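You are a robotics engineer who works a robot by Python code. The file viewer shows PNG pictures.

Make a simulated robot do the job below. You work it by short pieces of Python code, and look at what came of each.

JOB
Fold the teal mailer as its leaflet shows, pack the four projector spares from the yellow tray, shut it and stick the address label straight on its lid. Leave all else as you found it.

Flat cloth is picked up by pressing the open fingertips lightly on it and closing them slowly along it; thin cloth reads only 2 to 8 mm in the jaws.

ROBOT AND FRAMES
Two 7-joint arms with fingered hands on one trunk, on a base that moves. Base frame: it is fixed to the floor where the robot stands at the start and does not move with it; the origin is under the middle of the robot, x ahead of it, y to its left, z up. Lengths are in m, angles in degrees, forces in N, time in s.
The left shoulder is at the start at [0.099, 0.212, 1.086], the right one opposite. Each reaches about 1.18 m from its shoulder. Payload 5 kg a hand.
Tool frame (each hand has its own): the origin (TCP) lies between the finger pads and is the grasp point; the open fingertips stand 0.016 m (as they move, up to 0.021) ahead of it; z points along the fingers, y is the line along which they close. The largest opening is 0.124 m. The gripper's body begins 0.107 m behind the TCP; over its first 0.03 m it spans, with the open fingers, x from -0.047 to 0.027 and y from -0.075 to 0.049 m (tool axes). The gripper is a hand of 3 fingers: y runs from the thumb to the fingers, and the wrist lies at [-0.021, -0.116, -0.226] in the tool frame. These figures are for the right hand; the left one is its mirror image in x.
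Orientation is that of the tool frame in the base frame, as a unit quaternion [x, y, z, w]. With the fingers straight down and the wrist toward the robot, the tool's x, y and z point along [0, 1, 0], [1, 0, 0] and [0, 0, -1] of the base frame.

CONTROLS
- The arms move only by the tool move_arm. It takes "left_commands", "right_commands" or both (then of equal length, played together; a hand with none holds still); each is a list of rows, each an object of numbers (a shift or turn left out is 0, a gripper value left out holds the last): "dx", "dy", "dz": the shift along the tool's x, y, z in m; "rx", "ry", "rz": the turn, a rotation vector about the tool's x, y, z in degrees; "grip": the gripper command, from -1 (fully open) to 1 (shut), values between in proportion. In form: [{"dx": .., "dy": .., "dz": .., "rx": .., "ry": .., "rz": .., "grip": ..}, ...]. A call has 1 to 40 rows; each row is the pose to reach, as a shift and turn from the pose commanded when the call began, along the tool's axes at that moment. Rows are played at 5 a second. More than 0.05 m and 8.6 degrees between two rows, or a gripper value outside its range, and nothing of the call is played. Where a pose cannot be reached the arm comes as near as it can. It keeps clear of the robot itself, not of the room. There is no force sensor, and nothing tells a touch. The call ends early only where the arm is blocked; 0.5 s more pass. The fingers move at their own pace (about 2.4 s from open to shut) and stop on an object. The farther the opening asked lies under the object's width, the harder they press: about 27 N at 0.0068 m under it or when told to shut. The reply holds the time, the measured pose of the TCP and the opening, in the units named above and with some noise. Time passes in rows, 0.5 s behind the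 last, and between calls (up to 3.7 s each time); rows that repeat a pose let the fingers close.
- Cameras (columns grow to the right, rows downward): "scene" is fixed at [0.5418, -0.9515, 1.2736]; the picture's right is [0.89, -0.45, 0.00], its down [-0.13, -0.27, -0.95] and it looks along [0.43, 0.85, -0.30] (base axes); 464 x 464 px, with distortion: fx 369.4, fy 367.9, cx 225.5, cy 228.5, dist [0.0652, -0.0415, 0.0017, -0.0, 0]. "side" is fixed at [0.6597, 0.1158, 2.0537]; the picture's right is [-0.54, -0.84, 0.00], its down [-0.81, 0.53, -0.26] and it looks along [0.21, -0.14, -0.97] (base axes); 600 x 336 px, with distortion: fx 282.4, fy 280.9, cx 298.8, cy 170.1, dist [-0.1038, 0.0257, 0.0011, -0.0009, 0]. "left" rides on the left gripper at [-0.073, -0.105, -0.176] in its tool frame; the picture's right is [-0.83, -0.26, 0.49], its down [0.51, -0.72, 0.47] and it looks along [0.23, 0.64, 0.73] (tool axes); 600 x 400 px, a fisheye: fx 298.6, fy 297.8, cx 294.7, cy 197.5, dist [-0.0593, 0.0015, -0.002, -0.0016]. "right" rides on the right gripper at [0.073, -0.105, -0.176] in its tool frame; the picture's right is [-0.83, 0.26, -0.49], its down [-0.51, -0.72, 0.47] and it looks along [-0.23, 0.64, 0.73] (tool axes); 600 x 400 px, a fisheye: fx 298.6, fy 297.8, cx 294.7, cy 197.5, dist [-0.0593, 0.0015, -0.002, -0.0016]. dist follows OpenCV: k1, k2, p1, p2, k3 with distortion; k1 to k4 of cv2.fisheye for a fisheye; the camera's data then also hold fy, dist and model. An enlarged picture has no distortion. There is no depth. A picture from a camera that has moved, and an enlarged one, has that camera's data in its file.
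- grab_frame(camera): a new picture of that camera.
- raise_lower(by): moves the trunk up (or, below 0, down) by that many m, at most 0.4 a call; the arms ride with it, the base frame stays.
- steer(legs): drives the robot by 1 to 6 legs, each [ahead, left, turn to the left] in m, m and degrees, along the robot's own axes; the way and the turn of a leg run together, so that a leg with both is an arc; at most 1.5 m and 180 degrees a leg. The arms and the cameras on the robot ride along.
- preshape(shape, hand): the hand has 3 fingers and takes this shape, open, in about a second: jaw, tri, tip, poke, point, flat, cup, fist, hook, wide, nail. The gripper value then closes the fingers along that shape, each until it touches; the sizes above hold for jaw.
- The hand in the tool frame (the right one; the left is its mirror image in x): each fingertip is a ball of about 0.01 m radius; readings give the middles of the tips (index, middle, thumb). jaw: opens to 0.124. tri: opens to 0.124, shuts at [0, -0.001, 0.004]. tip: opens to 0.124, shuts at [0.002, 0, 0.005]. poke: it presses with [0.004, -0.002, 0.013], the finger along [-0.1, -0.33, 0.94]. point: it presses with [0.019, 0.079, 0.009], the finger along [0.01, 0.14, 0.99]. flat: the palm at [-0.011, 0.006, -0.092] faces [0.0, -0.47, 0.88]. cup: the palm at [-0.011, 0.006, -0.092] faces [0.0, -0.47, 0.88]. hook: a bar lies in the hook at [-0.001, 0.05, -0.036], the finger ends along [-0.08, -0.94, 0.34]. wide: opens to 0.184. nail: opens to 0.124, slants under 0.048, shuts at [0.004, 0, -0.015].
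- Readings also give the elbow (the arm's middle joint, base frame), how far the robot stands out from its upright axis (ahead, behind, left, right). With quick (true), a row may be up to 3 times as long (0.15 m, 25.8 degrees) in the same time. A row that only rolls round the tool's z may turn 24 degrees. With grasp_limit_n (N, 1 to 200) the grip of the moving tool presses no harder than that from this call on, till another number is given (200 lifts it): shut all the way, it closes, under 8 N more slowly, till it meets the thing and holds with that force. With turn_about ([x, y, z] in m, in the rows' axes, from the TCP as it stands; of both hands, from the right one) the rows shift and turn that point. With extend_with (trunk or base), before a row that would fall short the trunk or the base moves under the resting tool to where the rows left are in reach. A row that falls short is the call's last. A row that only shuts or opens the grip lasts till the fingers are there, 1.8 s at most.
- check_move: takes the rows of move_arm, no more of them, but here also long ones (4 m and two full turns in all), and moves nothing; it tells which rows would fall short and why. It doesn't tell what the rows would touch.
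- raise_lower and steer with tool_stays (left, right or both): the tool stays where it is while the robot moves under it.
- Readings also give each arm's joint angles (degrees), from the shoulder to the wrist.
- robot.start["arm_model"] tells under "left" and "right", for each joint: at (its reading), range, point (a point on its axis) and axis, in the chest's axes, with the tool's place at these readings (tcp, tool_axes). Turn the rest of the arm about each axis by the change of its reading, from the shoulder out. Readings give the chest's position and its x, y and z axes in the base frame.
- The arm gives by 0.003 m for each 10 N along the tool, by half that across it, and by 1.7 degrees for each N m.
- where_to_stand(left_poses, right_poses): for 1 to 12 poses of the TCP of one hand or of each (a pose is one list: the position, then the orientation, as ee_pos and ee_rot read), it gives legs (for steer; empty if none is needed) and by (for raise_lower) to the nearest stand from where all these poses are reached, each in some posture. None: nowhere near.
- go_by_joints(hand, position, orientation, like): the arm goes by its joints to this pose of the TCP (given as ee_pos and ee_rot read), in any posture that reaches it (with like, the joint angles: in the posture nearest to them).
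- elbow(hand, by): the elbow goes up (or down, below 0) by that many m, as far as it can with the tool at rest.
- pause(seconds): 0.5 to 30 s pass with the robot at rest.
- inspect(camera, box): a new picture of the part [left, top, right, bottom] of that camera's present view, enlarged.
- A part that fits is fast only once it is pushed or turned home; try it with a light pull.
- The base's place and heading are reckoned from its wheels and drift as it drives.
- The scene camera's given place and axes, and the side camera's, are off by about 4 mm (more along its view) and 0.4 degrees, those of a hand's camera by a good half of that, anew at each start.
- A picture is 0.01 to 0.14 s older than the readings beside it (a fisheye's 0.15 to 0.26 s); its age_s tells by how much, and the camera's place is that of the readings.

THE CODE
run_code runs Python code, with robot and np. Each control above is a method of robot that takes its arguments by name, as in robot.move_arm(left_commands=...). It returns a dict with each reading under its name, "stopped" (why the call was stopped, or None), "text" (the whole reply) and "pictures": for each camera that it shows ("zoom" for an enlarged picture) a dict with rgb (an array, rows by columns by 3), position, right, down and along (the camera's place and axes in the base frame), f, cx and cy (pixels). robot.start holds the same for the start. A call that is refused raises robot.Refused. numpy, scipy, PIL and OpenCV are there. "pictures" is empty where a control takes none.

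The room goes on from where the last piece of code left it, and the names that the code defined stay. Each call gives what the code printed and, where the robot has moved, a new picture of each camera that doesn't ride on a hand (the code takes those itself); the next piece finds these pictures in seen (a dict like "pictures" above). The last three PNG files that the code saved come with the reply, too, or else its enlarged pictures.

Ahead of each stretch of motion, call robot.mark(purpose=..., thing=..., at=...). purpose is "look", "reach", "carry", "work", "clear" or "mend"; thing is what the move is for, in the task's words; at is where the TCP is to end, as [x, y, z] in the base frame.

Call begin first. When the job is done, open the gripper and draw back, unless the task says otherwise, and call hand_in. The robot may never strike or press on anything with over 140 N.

Request:
begin()

```text
The code runs in /workdir/runs/start0.
t: 0.0
left_ee_pos: [0.6144, 0.2624, 1.0667]
left_ee_rot: [0.707, 0.707, 0.0, -0.001]
left_width: 0.1235
left_shape: jaw
left_fingertips: [[-0.0091, 0.0716, 0.0036], [0.0167, 0.0714, 0.0053], [-0.0001, -0.072, 0.0018]]
left_joint angles: [100.9, 52.8, -26.2, 129.9, 67.8, -115.2, 52.2]
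left_elbow: [0.3846, 0.5855, 0.987]
right_ee_pos: [0.6218, -0.3063, 1.0952]
right_ee_rot: [0.707, 0.707, 0.0, 0.0]
right_width: 0.1235
right_shape: jaw
right_fingertips: [[0.009, 0.0713, 0.0041], [-0.0161, 0.0716, 0.0049], [-0.0005, -0.0719, 0.0027]]
right_joint angles: [105.4, 60.3, -28.9, 125.9, -107.0, 109.6, -131.7]
right_elbow: [0.3477, -0.6195, 1.0262]
trunk travel left (down, up): [-0.275, 0.288]
robot x, y, heading: [-0.0012, 0.0011, 0.0]
stands out: [0.717, 0.297, 0.679, 0.715]
chest position: [0.0836, -0.0002, 1.0989]
chest axes: [[0.8074, 0.0, -0.59], [0.0, 1.0, 0.0], [0.59, 0.0, 0.8074]]
at 0 s; pictures: scene, side
```

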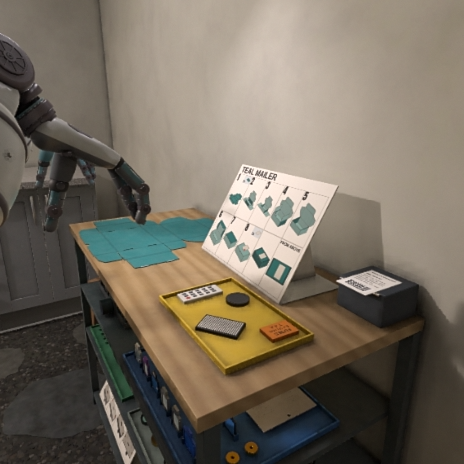

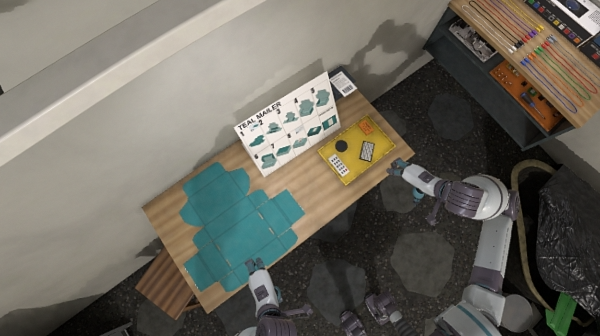

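```python
from PIL import Image
import cv2, json
def save(p,name,scale=1):
    im=Image.fromarray(p['rgb'] if isinstance(p,dict) else p)
    if scale!=1: im=im.resize((int(im.width*scale),int(im.height*scale)),Image.LANCZOS)
    im.save(name)
print(robot.start.keys())
r=robot.inspect(camera='scene',box=[195,155,345,305]); z1=r['pictures']['zoom']; print({k:v for k,v in z1.items() if k!='rgb'}, z1['rgb'].shape)
save(z1,'a.png')
r=robot.inspect(camera='side',box=[230,65,345,180]); z2=r['pictures']['zoom']; save(z2,'b.png')
r=robot.inspect(camera='side',box=[165,150,320,305]); z3=r['pictures']['zoom']; save(z3,'c.png')
print(robot.start['arm_model'])
```

```text
dict_keys(['stopped', 'text', 't', 'left_ee_pos', 'left_ee_rot', 'left_width', 'left_shape', 'left_fingertips', 'left_joint angles', 'left_elbow', 'right_ee_pos', 'right_ee_rot', 'right_width', 'right_shape', 'right_fingertips', 'right_joint angles', 'right_elbow', 'trunk travel left (down, up)', 'robot x, y, heading', 'stands out', 'chest position', 'chest axes', 'pictures', 'arm_model'])
{'position': array([ 0.5418, -0.9515,  1.2736]), 'right': array([ 0.8932, -0.4497,  0.    ]), 'down': array([-0.1344, -0.2669, -0.9543]), 'along': array([ 0.4291,  0.8524, -0.2989]), 'f': 1141.3, 'cx': 95.6, 'cy': 227.5, 'age_s': 0.052} (464, 464, 3)
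{'left': {'at': [100.87, 52.81, -26.15, 129.93, 67.81, -115.17, 52.25], 'range': [[-66.0, 170.0], [-23.0, 147.0], [-147.0, 147.0], [2.0, 144.0], [-164.0, 164.0], [-115.0, 115.0], [-172.0, 172.0]], 'point': [[0.02, 0.1279, 0.0], [0.02, 0.2117, 0.0], [0.1052, 0.3261, 0.0164], [0.3103, 0.5833, 0.0886], [0.2958, 0.498, 0.2059], [0.2218, 0.2831, 0.4022], [0.2745, 0.2831, 0.3863]], 'axis': [[0.0, -1.0, 0.0], [-0.1887, 0.0, 0.982], [-0.5936, -0.7967, -0.114], [0.7854, -0.5425, -0.2979], [0.2464, 0.7156, -0.6536], [-0.2291, -0.6123, -0.7567], [-0.9571, 0.0, 0.2898]], 'slides': [False, False, False, False, False, False, False], 'tcp': [0.4484, 0.2617, 0.2884], 'tool_axes': [[0.0, 1.0, 0.0], [0.8074, 0.0, 0.5899], [0.5899, 0.0, -0.8074]]}, 'right': {'at': [105.39, 60.28, -28.93, 125.87, -106.97, 109.63, -131.72], 'range': [[-66.0, 170.0], [-23.0, 147.0], [-147.0, 147.0], [2.0, 144.0], [-164.0, 164.0], [-115.0, 115.0], [-172.0, 172.0]], 'point': [[0.02, -0.128, 0.0], [0.02, -0.2117, 0.0], [0.0886, -0.3364, 0.0189], [0.2548, -0.6186, 0.0972], [0.2526, -0.5395, 0.2197], [0.2105, -0.3283, 0.429], [0.2631, -0.3283, 0.4131]], 'axis': [[0.0, -1.0, 0.0], [0.2654, 0.0, -0.9641], [0.4779, -0.8685, 0.1316], [-0.8613, -0.4339, 0.2646], [-0.1401, 0.7032, 0.697], [-0.2158, 0.6654, -0.7146], [0.9572, -0.0003, -0.2893]], 'slides': [False, False, False, False, False, False, False], 'tcp': [0.4371, -0.307, 0.3153], 'tool_axes': [[0.0002, 1.0, -0.0002], [0.8071, -0.0001, 0.5904], [0.5904, -0.0003, -0.8071]]}}
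at 0 s; pictures: a.png, b.png, c.png
```

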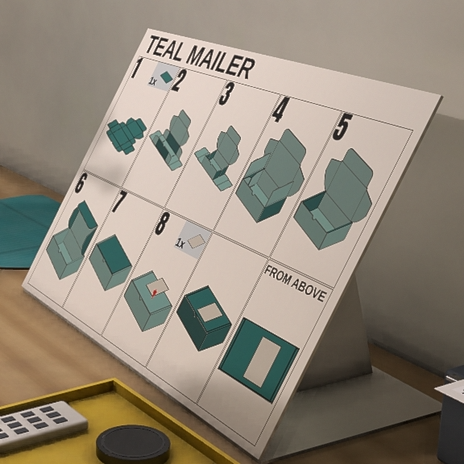

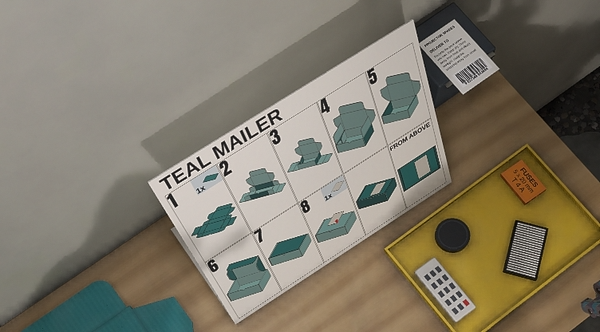

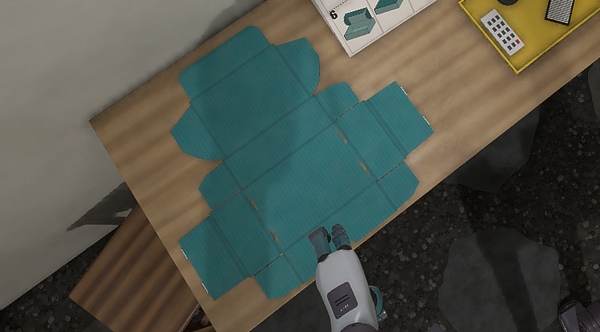

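```python
def zoom(cam,box,name=None,scale=1):
    r=robot.inspect(camera=cam,box=[int(b) for b in box]); z=r['pictures']['zoom']
    if name: save(z,name,scale)
    return z
a=zoom('scene',[220,170,280,230],'a.png',2)
b=zoom('scene',[262,178,330,246],'b.png',2)
c=zoom('scene',[205,205,275,275],'c.png',2)
```

```text
at 0 s; pictures: a.png, b.png, c.png
```

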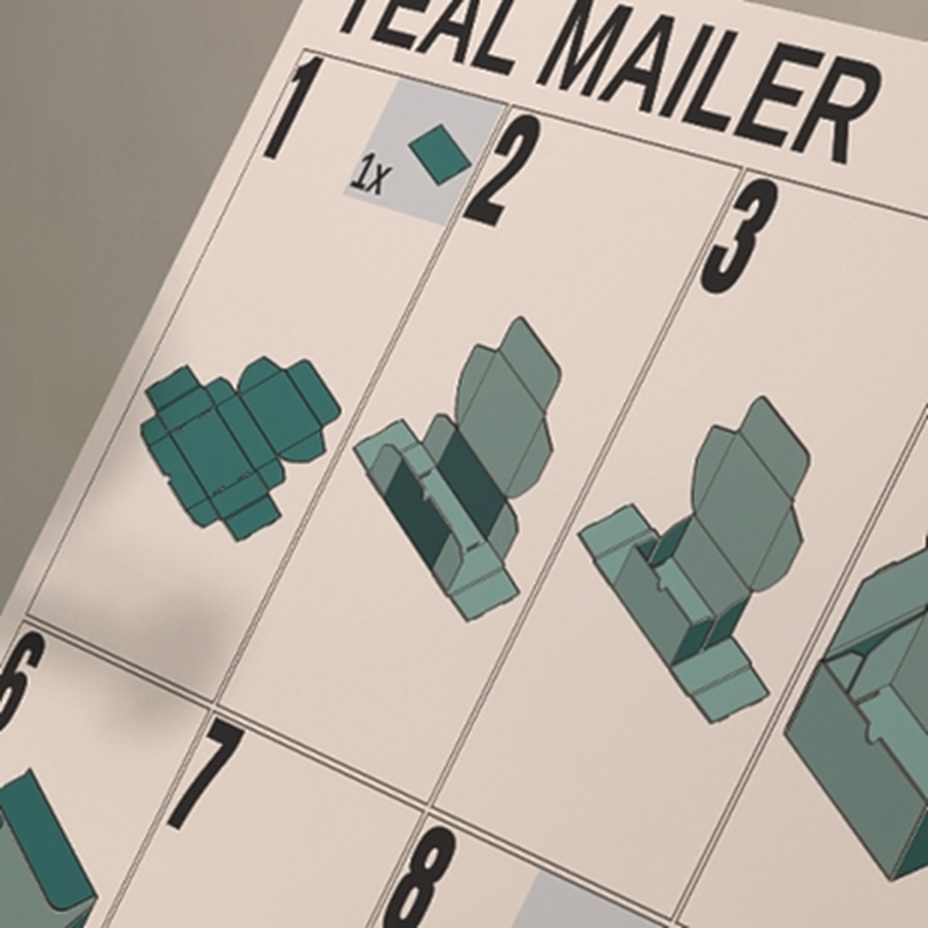

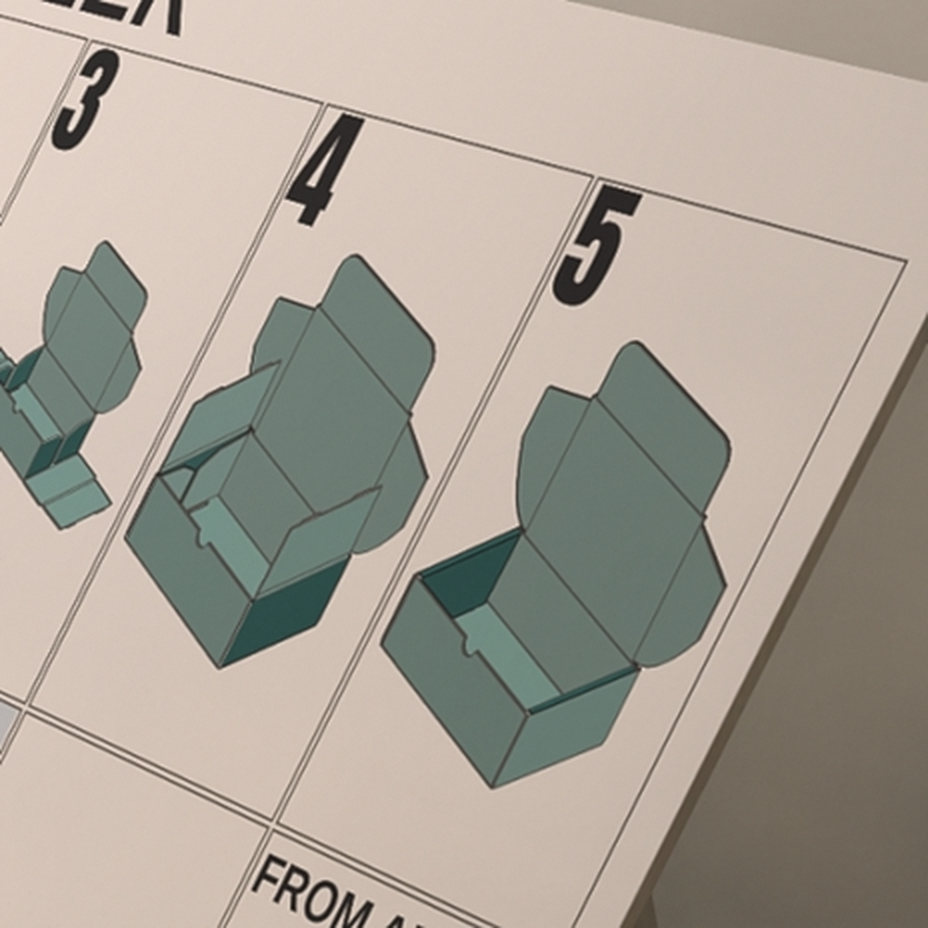

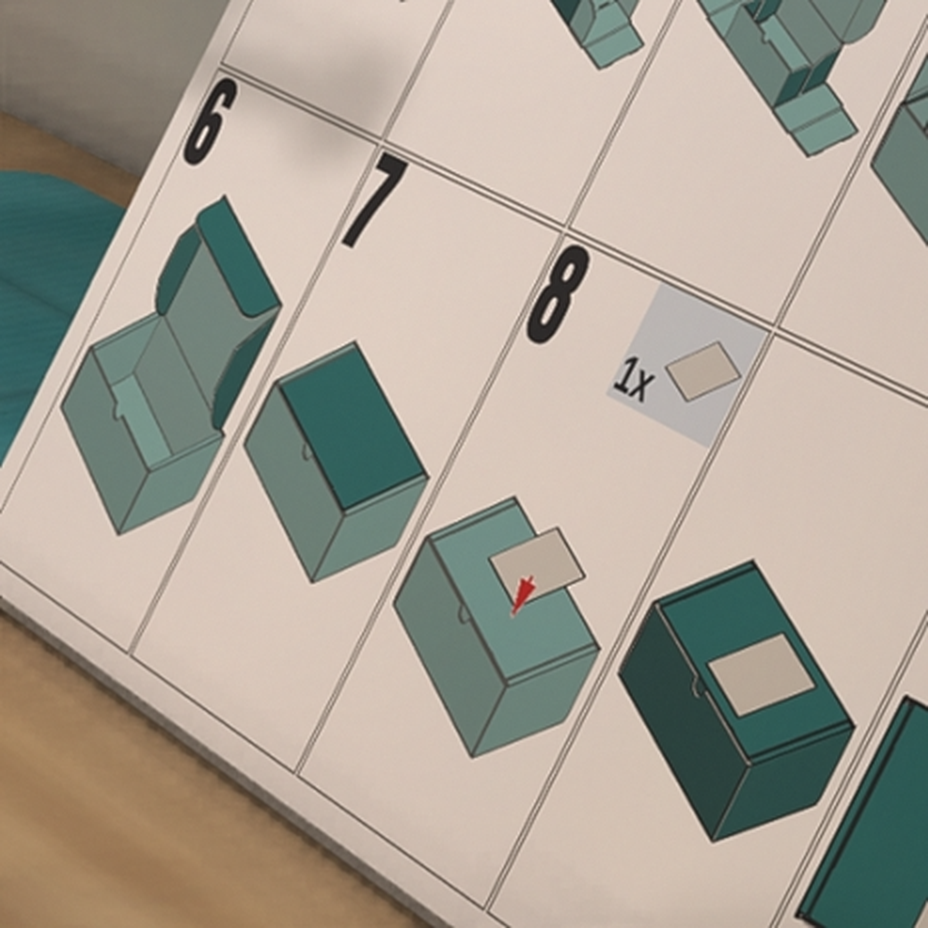

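```python
a=zoom('side',[240,108,300,142],'a.png',2)
b=zoom('side',[280,82,340,122],'b.png',2)
c=zoom('side',[250,130,310,172],'c.png',2)
```

```text
at 0 s; pictures: a.png, b.png, c.png
```

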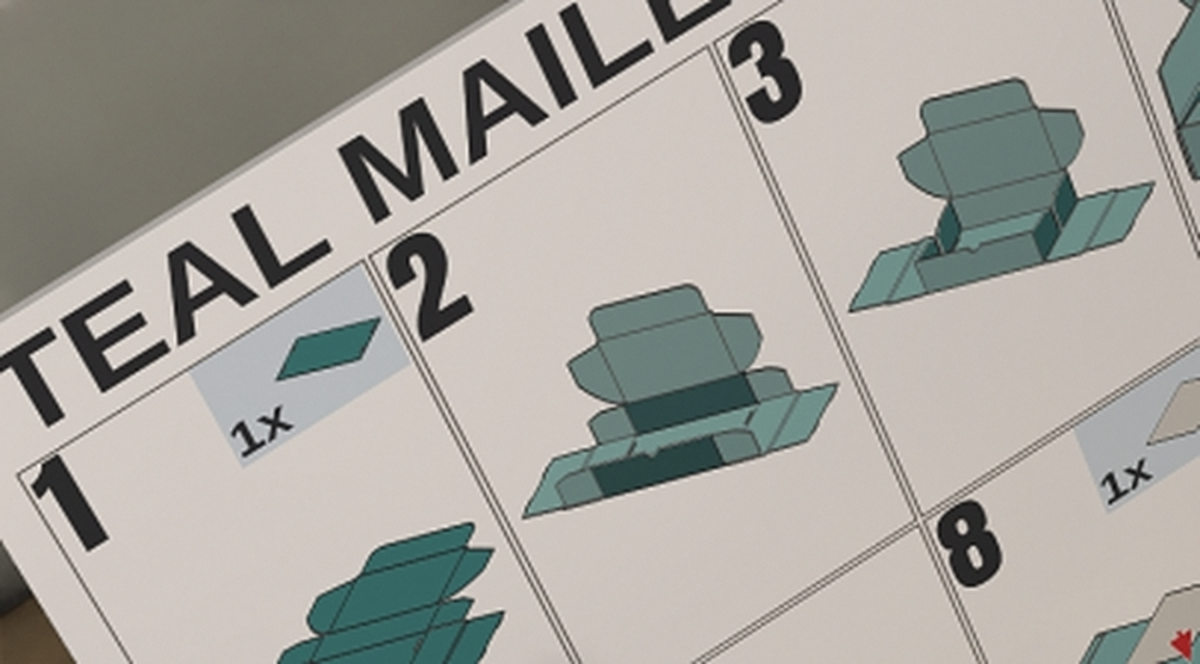

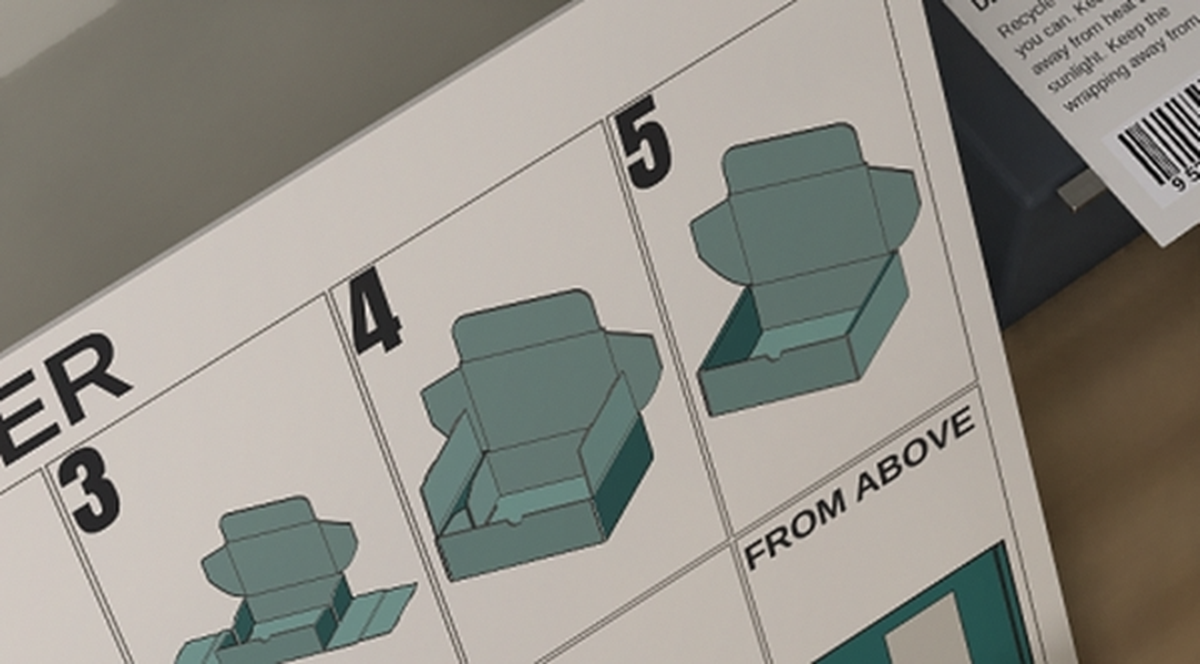

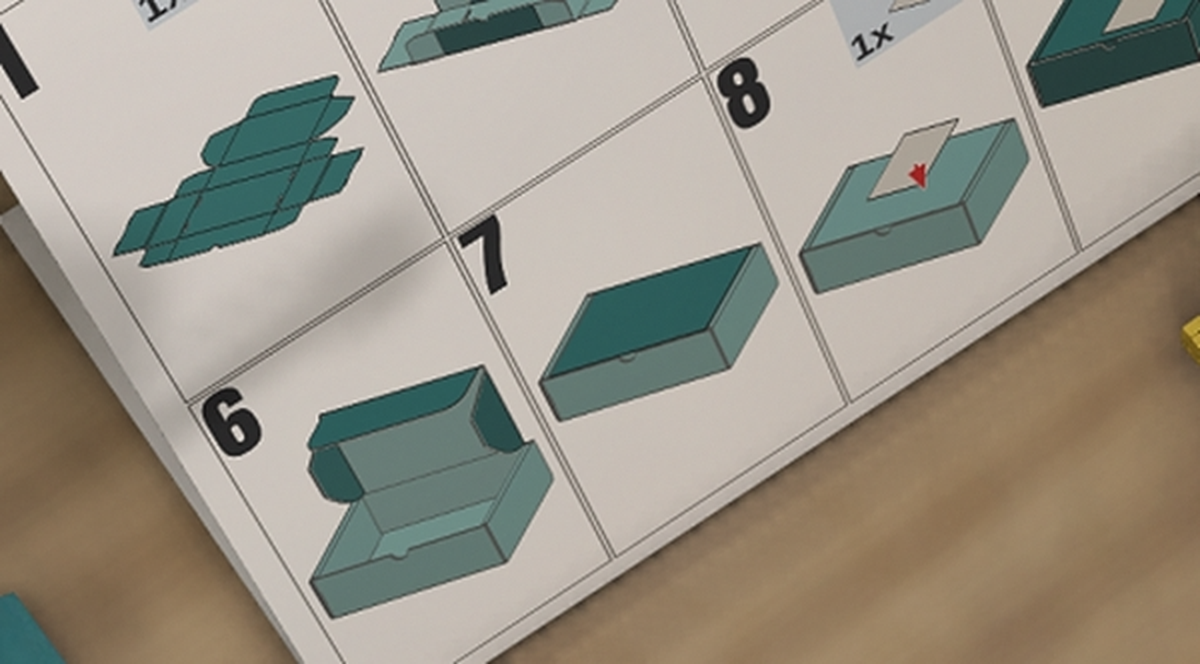

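```python
L0=robot.grab_frame(camera='left')['pictures']['left']; R0=robot.grab_frame(camera='right')['pictures']['right']
print({k:v for k,v in L0.items() if k!='rgb'})
print({k:v for k,v in robot.start['pictures']['side'].items() if k!='rgb'})
save(L0,'a.png',2); save(R0,'b.png',2)
c=zoom('scene',[330,250,430,350],'c.png',2)
```

```text
{'position': array([0.5118, 0.1875, 1.2433]), 'right': array([-0.2617, -0.8303, -0.492 ]), 'down': array([-0.7215,  0.5069, -0.4717]), 'along': array([ 0.6411,  0.2316, -0.7317]), 'f': 298.6, 'cx': 294.7, 'cy': 197.5, 'fy': 297.8, 'dist': array([-0.0593,  0.0015, -0.002 , -0.0016]), 'model': 'fisheye', 'age_s': 0.174}
{'position': array([0.6597, 0.1158, 2.0537]), 'right': array([-0.5447, -0.8387,  0.    ]), 'down': array([-0.8108,  0.5266, -0.2554]), 'along': array([ 0.2142, -0.1391, -0.9668]), 'f': 282.4, 'cx': 298.8, 'cy': 170.1, 'fy': 280.9, 'dist': array([-0.1038,  0.0257,  0.0011, -0.0009,  0.    ]), 'model': 'radial', 'age_s': 0.09}
at 0 s; pictures: a.png, b.png, c.png
```

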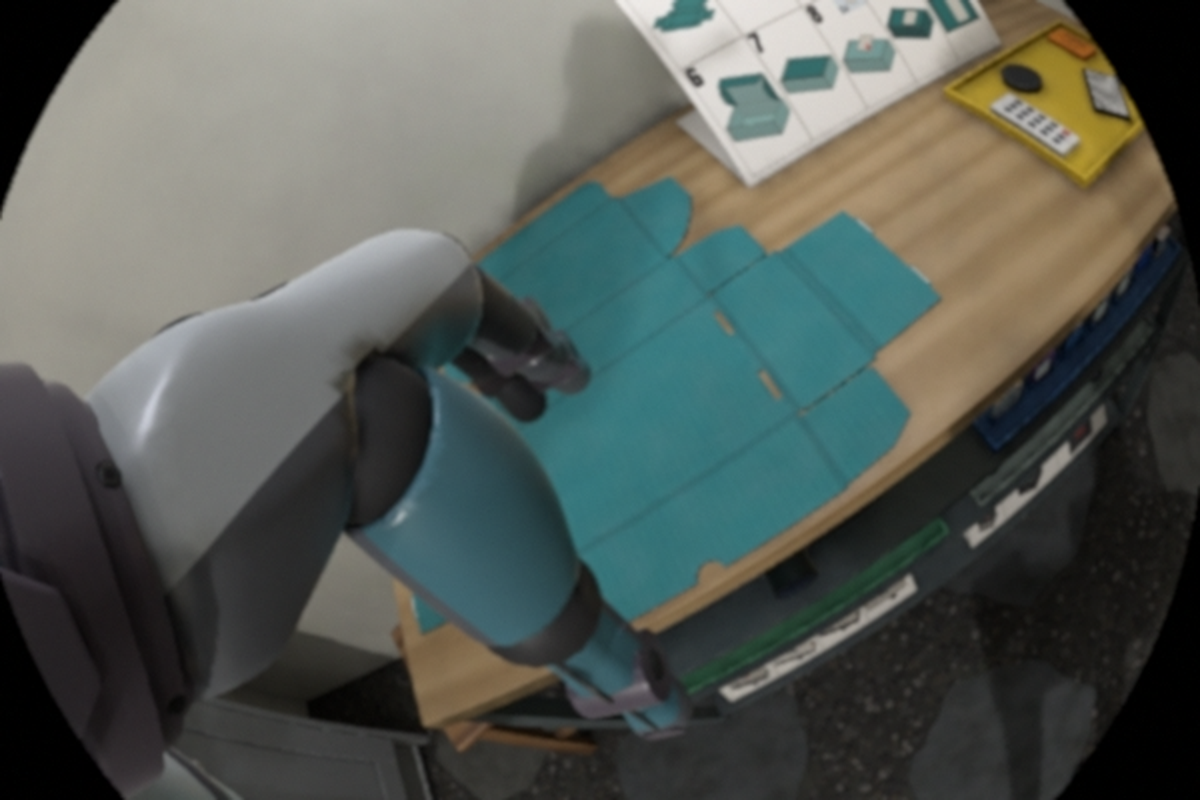

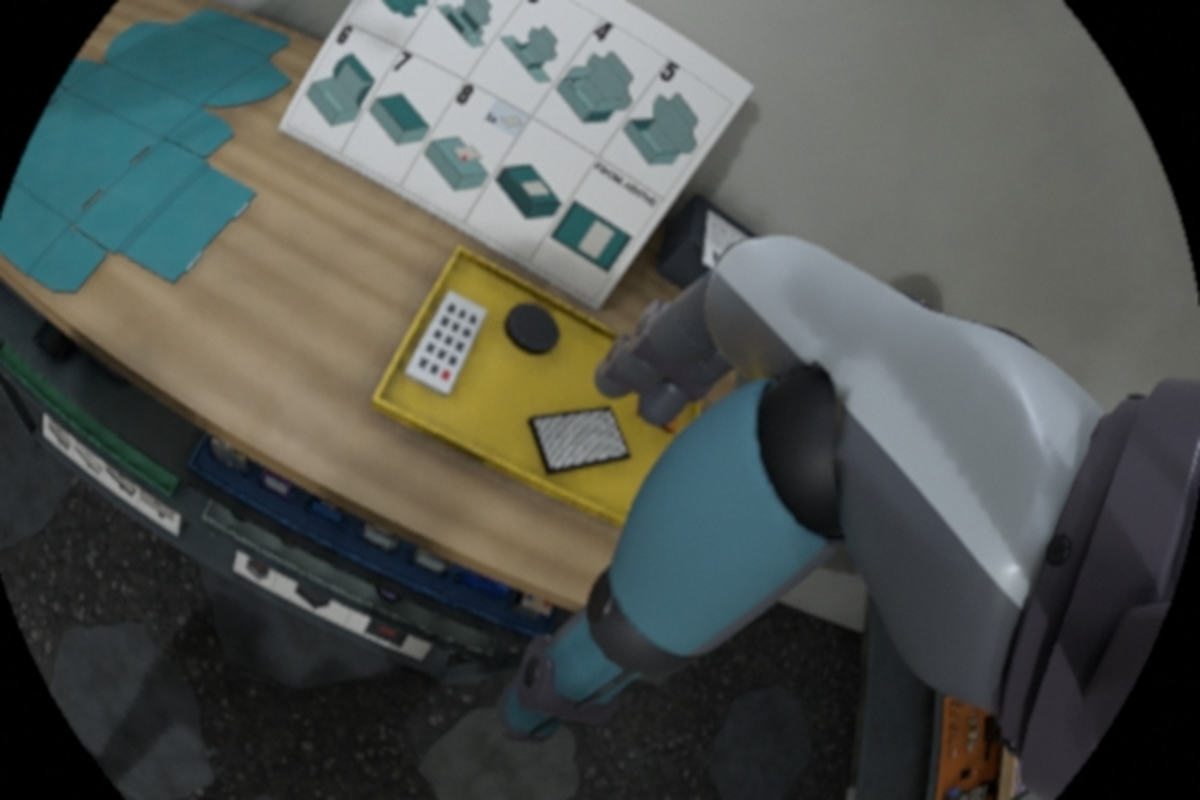

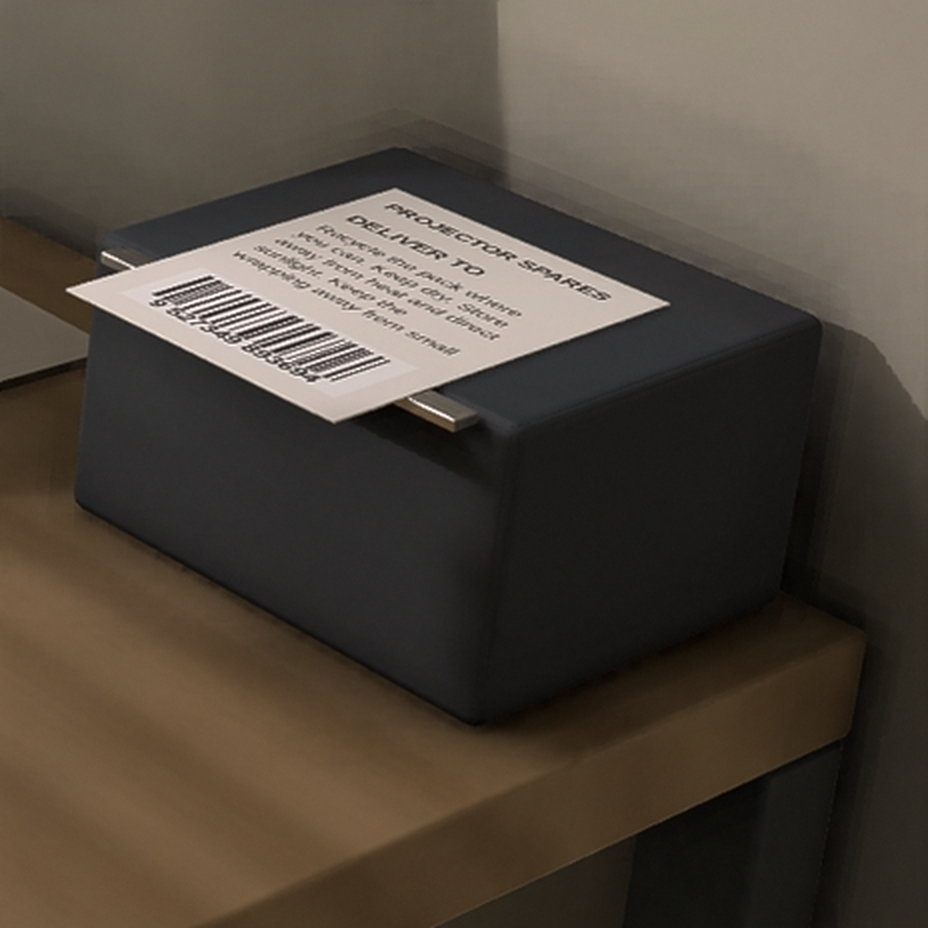

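```python
from scipy.spatial.transform import Rotation as Rot, Slerp
np.set_printoptions(precision=4,suppress=True,linewidth=160)
def camR(c):
    R=np.array([c['right'],c['down'],c['along']],float)
    u,s,vt=np.linalg.svd(R); return u@vt
def K_(c): return np.array([[c['f'],0,c['cx']],[0,c.get('fy',c['f']),c['cy']],[0,0,1.]])
def proj(c,P):
    P=np.asarray(P,float); sh=P.shape[:-1]; X=(P.reshape(-1,3)-c['position'])@camR(c).T
    m=c.get('model')
    if m=='fisheye':
        r=np.hypot(X[:,0],X[:,1])+1e-12; th=np.arctan2(r,X[:,2]); d=c['dist']
        td=th*(1+d[0]*th**2+d[1]*th**4+d[2]*th**6+d[3]*th**8); x=X[:,0]/r*td; y=X[:,1]/r*td
    else:
        x=X[:,0]/X[:,2]; y=X[:,1]/X[:,2]
        if m=='radial':
            k1,k2,p1,p2,k3=c['dist']; r2=x*x+y*y; f=1+k1*r2+k2*r2**2+k3*r2**3
            x,y=x*f+2*p1*x*y+p2*(r2+2*x*x), y*f+p1*(r2+2*y*y)+2*p2*x*y
    return np.stack([c['f']*x+c['cx'],c.get('fy',c['f'])*y+c['cy']],-1).reshape(sh+(2,))
def ray(c,uv):
    uv=np.asarray(uv,float).reshape(-1,1,2); m=c.get('model')
    if m=='fisheye': n=cv2.fisheye.undistortPoints(uv,K_(c),np.array(c['dist']))
    elif m=='radial': n=cv2.undistortPoints(uv,K_(c),np.array(c['dist']))
    else: n=cv2.undistortPoints(uv,K_(c),None)
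    n=n.reshape(-1,2); d=np.c_[n,np.ones(len(n))]@camR(c); d/=np.linalg.norm(d,axis=1)[:,None]
    return d[0] if len(d)==1 else d
def onz(c,uv,z):
    d=np.atleast_2d(ray(c,uv)); t=(z-c['position'][2])/d[:,2]; P=c['position']+d*t[:,None]
    return P[0] if len(P)==1 else P
def tri(*obs):
    A=np.zeros((3,3));b=np.zeros(3)
    for c,uv in obs:
        d=ray(c,uv); M=np.eye(3)-np.outer(d,d); A+=M; b+=M@c['position']
    P=np.linalg.solve(A,b)
    res=[np.linalg.norm(np.cross(P-c['position'],ray(c,uv))) for c,uv in obs]
    return P,np.array(res)
def ortho(c,x0,x1,y0,y1,z,res=0.001):
    # picture: up = +x, left = +y
    xs=np.arange(x1,x0,-res); ys=np.arange(y1,y0,-res)
    P=np.stack(list(np.meshgrid(xs,ys,indexing='ij'))+[np.full((len(xs),len(ys)),z)],-1)
    uv=proj(c,P).astype(np.float32)
    return cv2.remap(c['rgb'],uv[...,0],uv[...,1],cv2.INTER_CUBIC)
S1=zoom('side',[235,170,335,270]); S2=zoom('scene',[70,195,220,285]); 
print(S1['rgb'].shape,S2['rgb'].shape)
LZ=zoom('left',[280,70,500,320]); 
save(S1,'a.png',2); save(S2,'b.png',2.5); save(LZ,'c.png',2)
print({k:v for k,v in LZ.items() if k!='rgb'},LZ['rgb'].shape)
```

```text
(332, 600, 3) (464, 464, 3)
{'position': array([0.5118, 0.1875, 1.2433]), 'right': array([-0.2617, -0.8303, -0.492 ]), 'down': array([-0.7215,  0.5069, -0.4717]), 'along': array([ 0.6411,  0.2316, -0.7317]), 'f': 514.9, 'cx': 66.7, 'cy': 307.3, 'age_s': 0.174} (600, 600, 3)
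at 0 s; pictures: a.png, b.png, c.png
```

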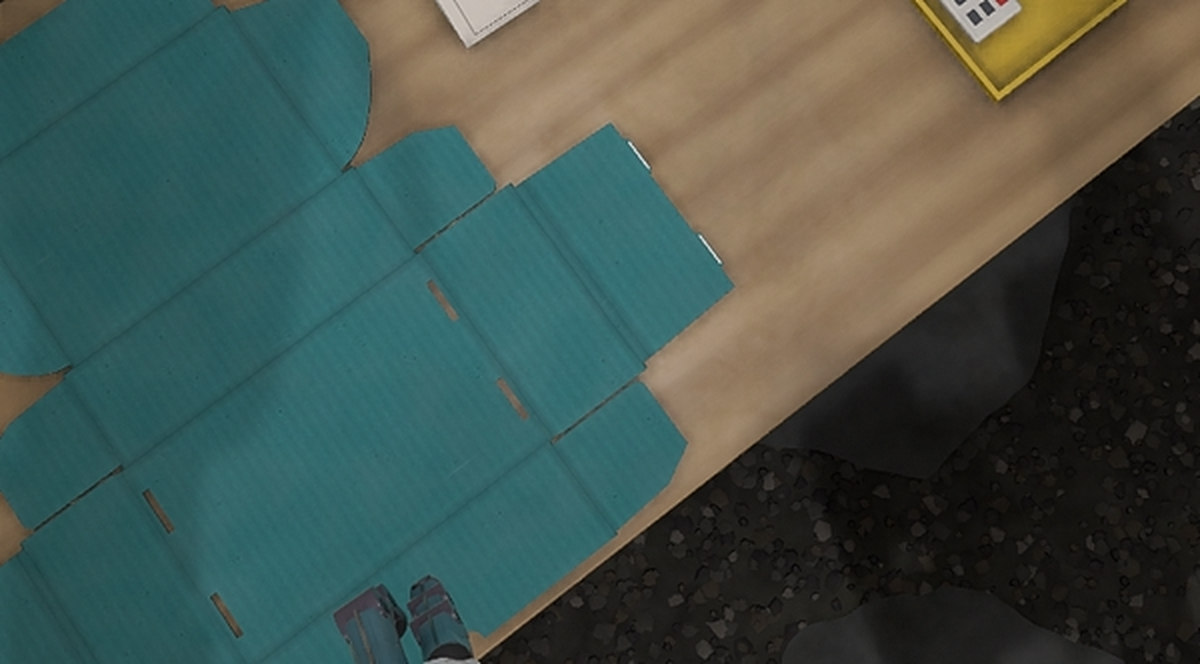

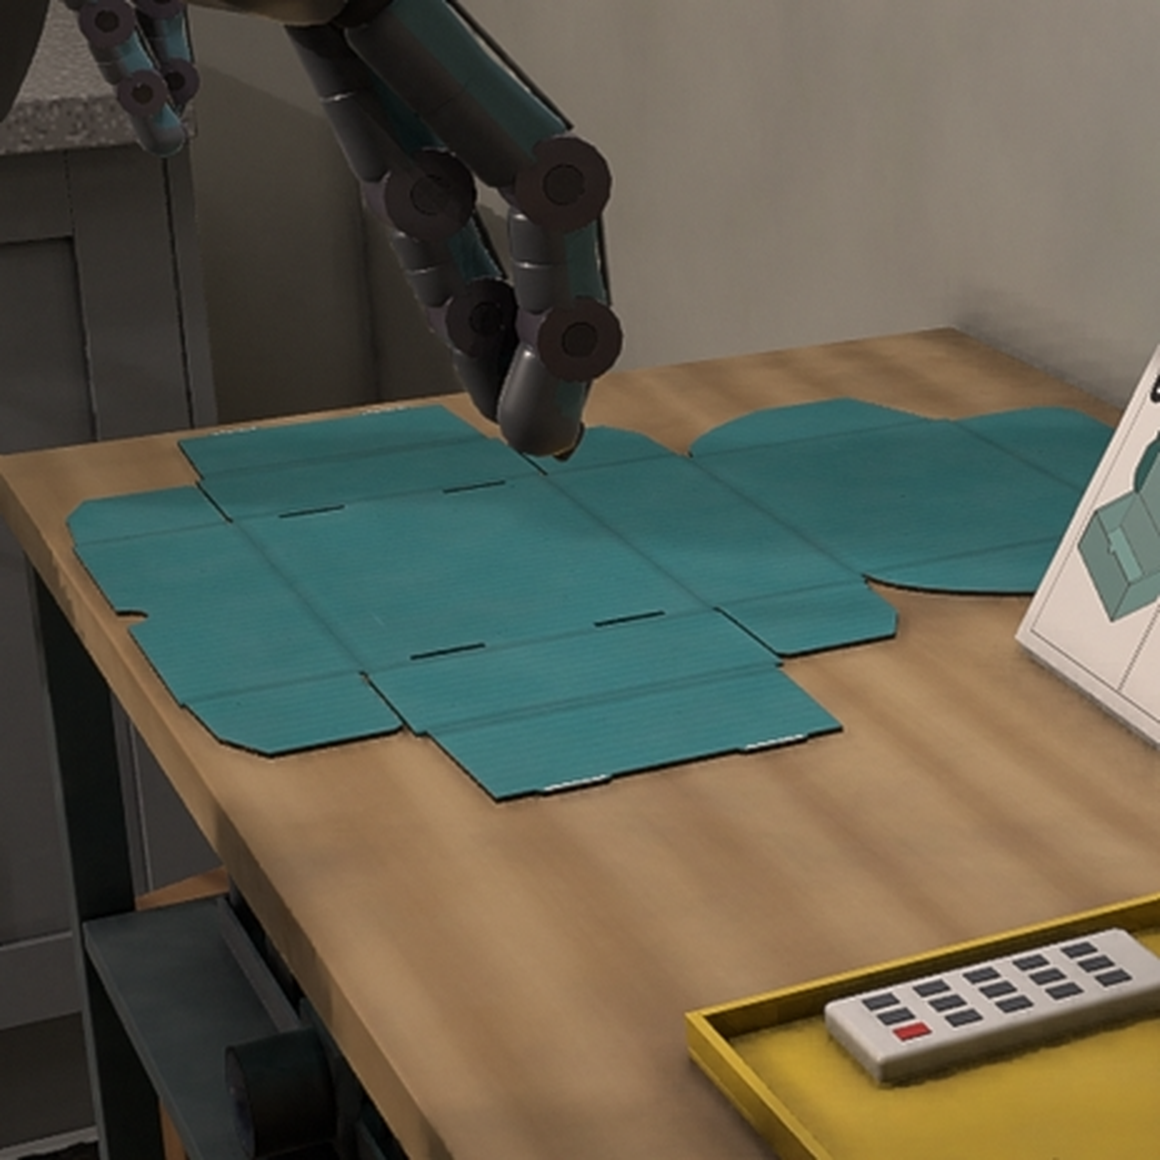

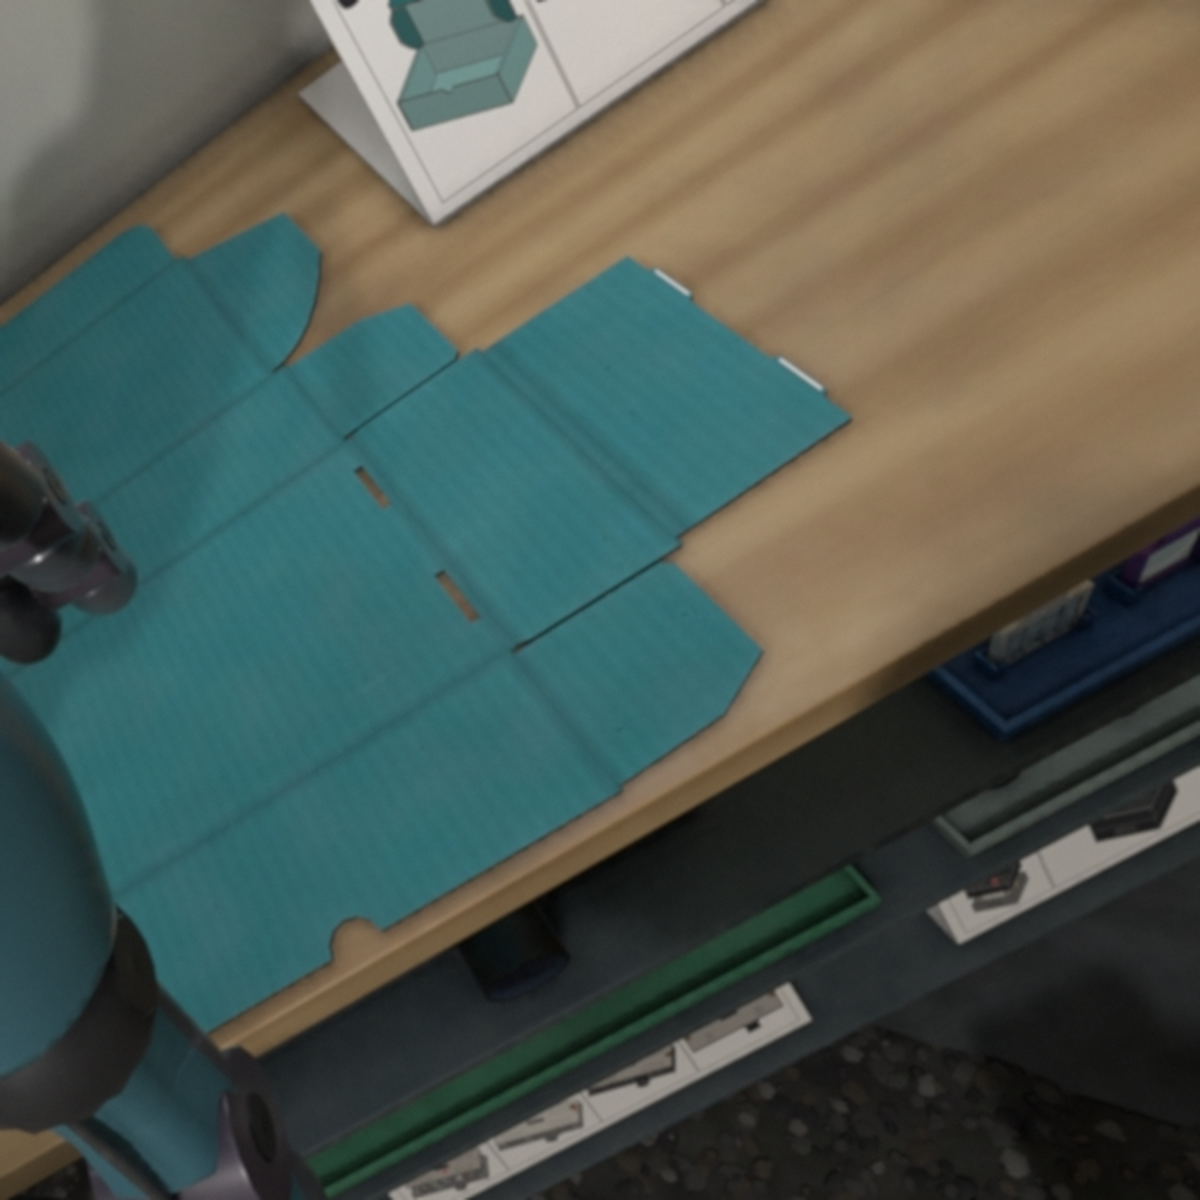

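```python
def px(u,v,s): return ((u+.5)/s-.5,(v+.5)/s-.5)
pts={'inF':((734,286),(497,797),(852,419)),'inB':((612,123),(843,728),(628,256)),'bFR':((552,441),(361,673),(514,651)),'bBR':((416,251),(716,608),(345,437)),
'earF':((688,441),(272,753),(763,651)),'leaf':((468,47),(1015,638),(436,224))}
for k,(a,b,c) in pts.items():
    o=[(S1,px(*a,2)),(S2,px(*b,2.5)),(LZ,px(*c,2))]
    print(k,*tri(*o), tri(o[0],o[1])[0],tri(o[1],o[2])[0],tri(o[0],o[2])[0])
```

```text
inF [0.7464 0.0195 0.8584] [0.006  0.001  0.0056] [0.7483 0.0248 0.8554] [0.7444 0.0145 0.8596] [0.7458 0.0203 0.8619]
inB [0.8811 0.0281 0.8575] [0.0058 0.001  0.0056] [0.8831 0.0335 0.8545] [0.8788 0.0231 0.8589] [0.8803 0.0286 0.86  ]
bFR [0.7285 0.1695 0.8573] [0.0061 0.0012 0.0059] [0.7296 0.1756 0.8549] [0.7263 0.1639 0.8593] [0.7295 0.1695 0.8563]
bBR [0.8793 0.1801 0.8572] [0.0062 0.001  0.0062] [0.8809 0.1862 0.855 ] [0.8764 0.174  0.8592] [0.8807 0.18   0.8556]
earF [0.6811 0.0978 0.8582] [0.0057 0.0007 0.0054] [0.6825 0.103  0.8558] [0.6794 0.093  0.8595] [0.6809 0.0981 0.8606]
leaf [0.9757 0.081  0.86  ] [0.0065 0.0009 0.0066] [0.9784 0.0871 0.8579] [0.9719 0.0754 0.8618] [0.9775 0.0805 0.858 ]
at 0 s; pictures: none, as the robot has not moved
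```

```python
def grid(img,x1,y1,res,step=0.05):
    im=img.copy()
    H,W=im.shape[:2]
    for x in np.arange(np.floor(x1/step)*step,x1-H*res,-step):
        r=int(round((x1-x)/res)); im[r,::4]=(255,255,0); cv2.putText(im,'%.2f'%x,(2,r-2),0,0.45,(255,255,255),1)
    for y in np.arange(np.floor(y1/step)*step,y1-W*res,-step):
        c=int(round((y1-y)/res)); im[::4,min(c,W-1)]=(255,255,0); cv2.putText(im,'%.2f'%y,(c+2,12),0,0.45,(255,255,255),1)
    return im
SA=zoom('side',[135,150,325,320])
o=ortho(SA,0.62,1.22,-0.05,0.65,0.858,0.0006); save(grid(o,1.22,0.65,0.0006),'a.png')
SB=zoom('side',[280,60,430,200])
o=ortho(SB,0.62,1.22,-0.65,0.1,0.858,0.0006); save(grid(o,1.22,0.1,0.0006),'b.png')
```

```text
at 0 s; pictures: a.png, b.png
```

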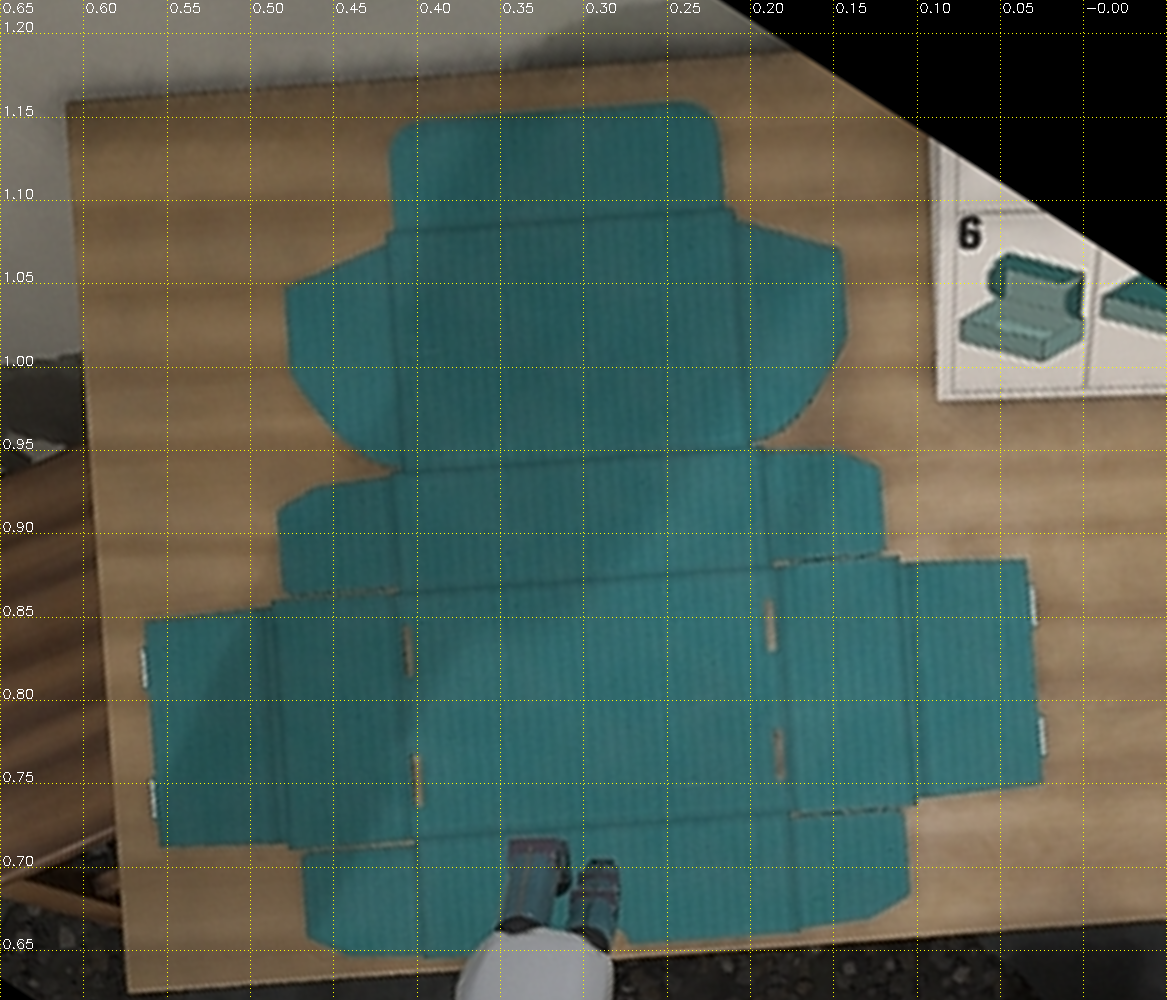

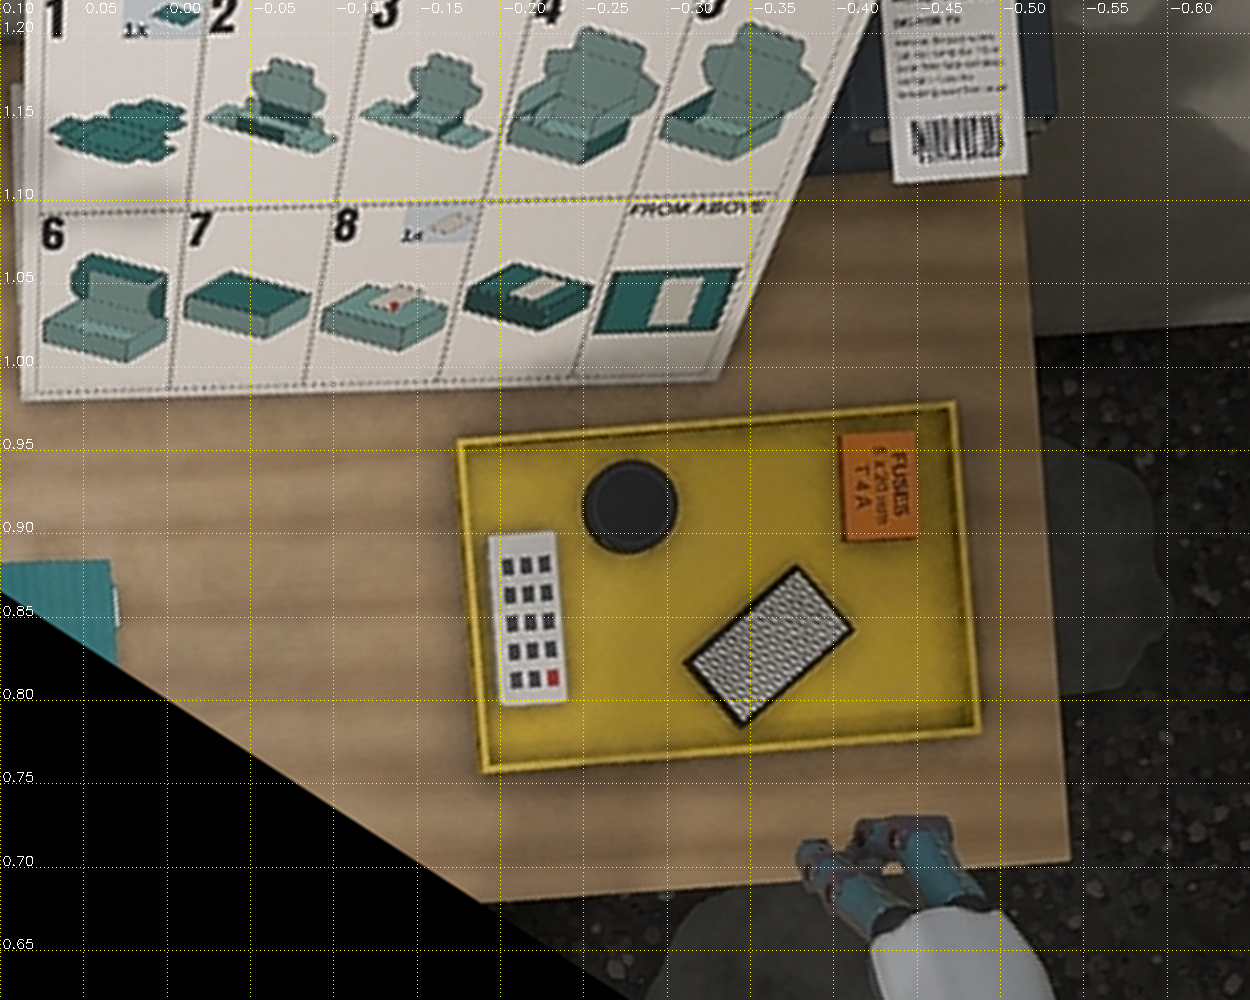

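```python
a=zoom('scene',[95,150,172,227],'a.png',2)
b=zoom('scene',[20,165,97,242],'b.png',2)
c=zoom('scene',[110,225,187,302],'c.png',2.5)
```

```text
at 0 s; pictures: a.png, b.png, c.png
```

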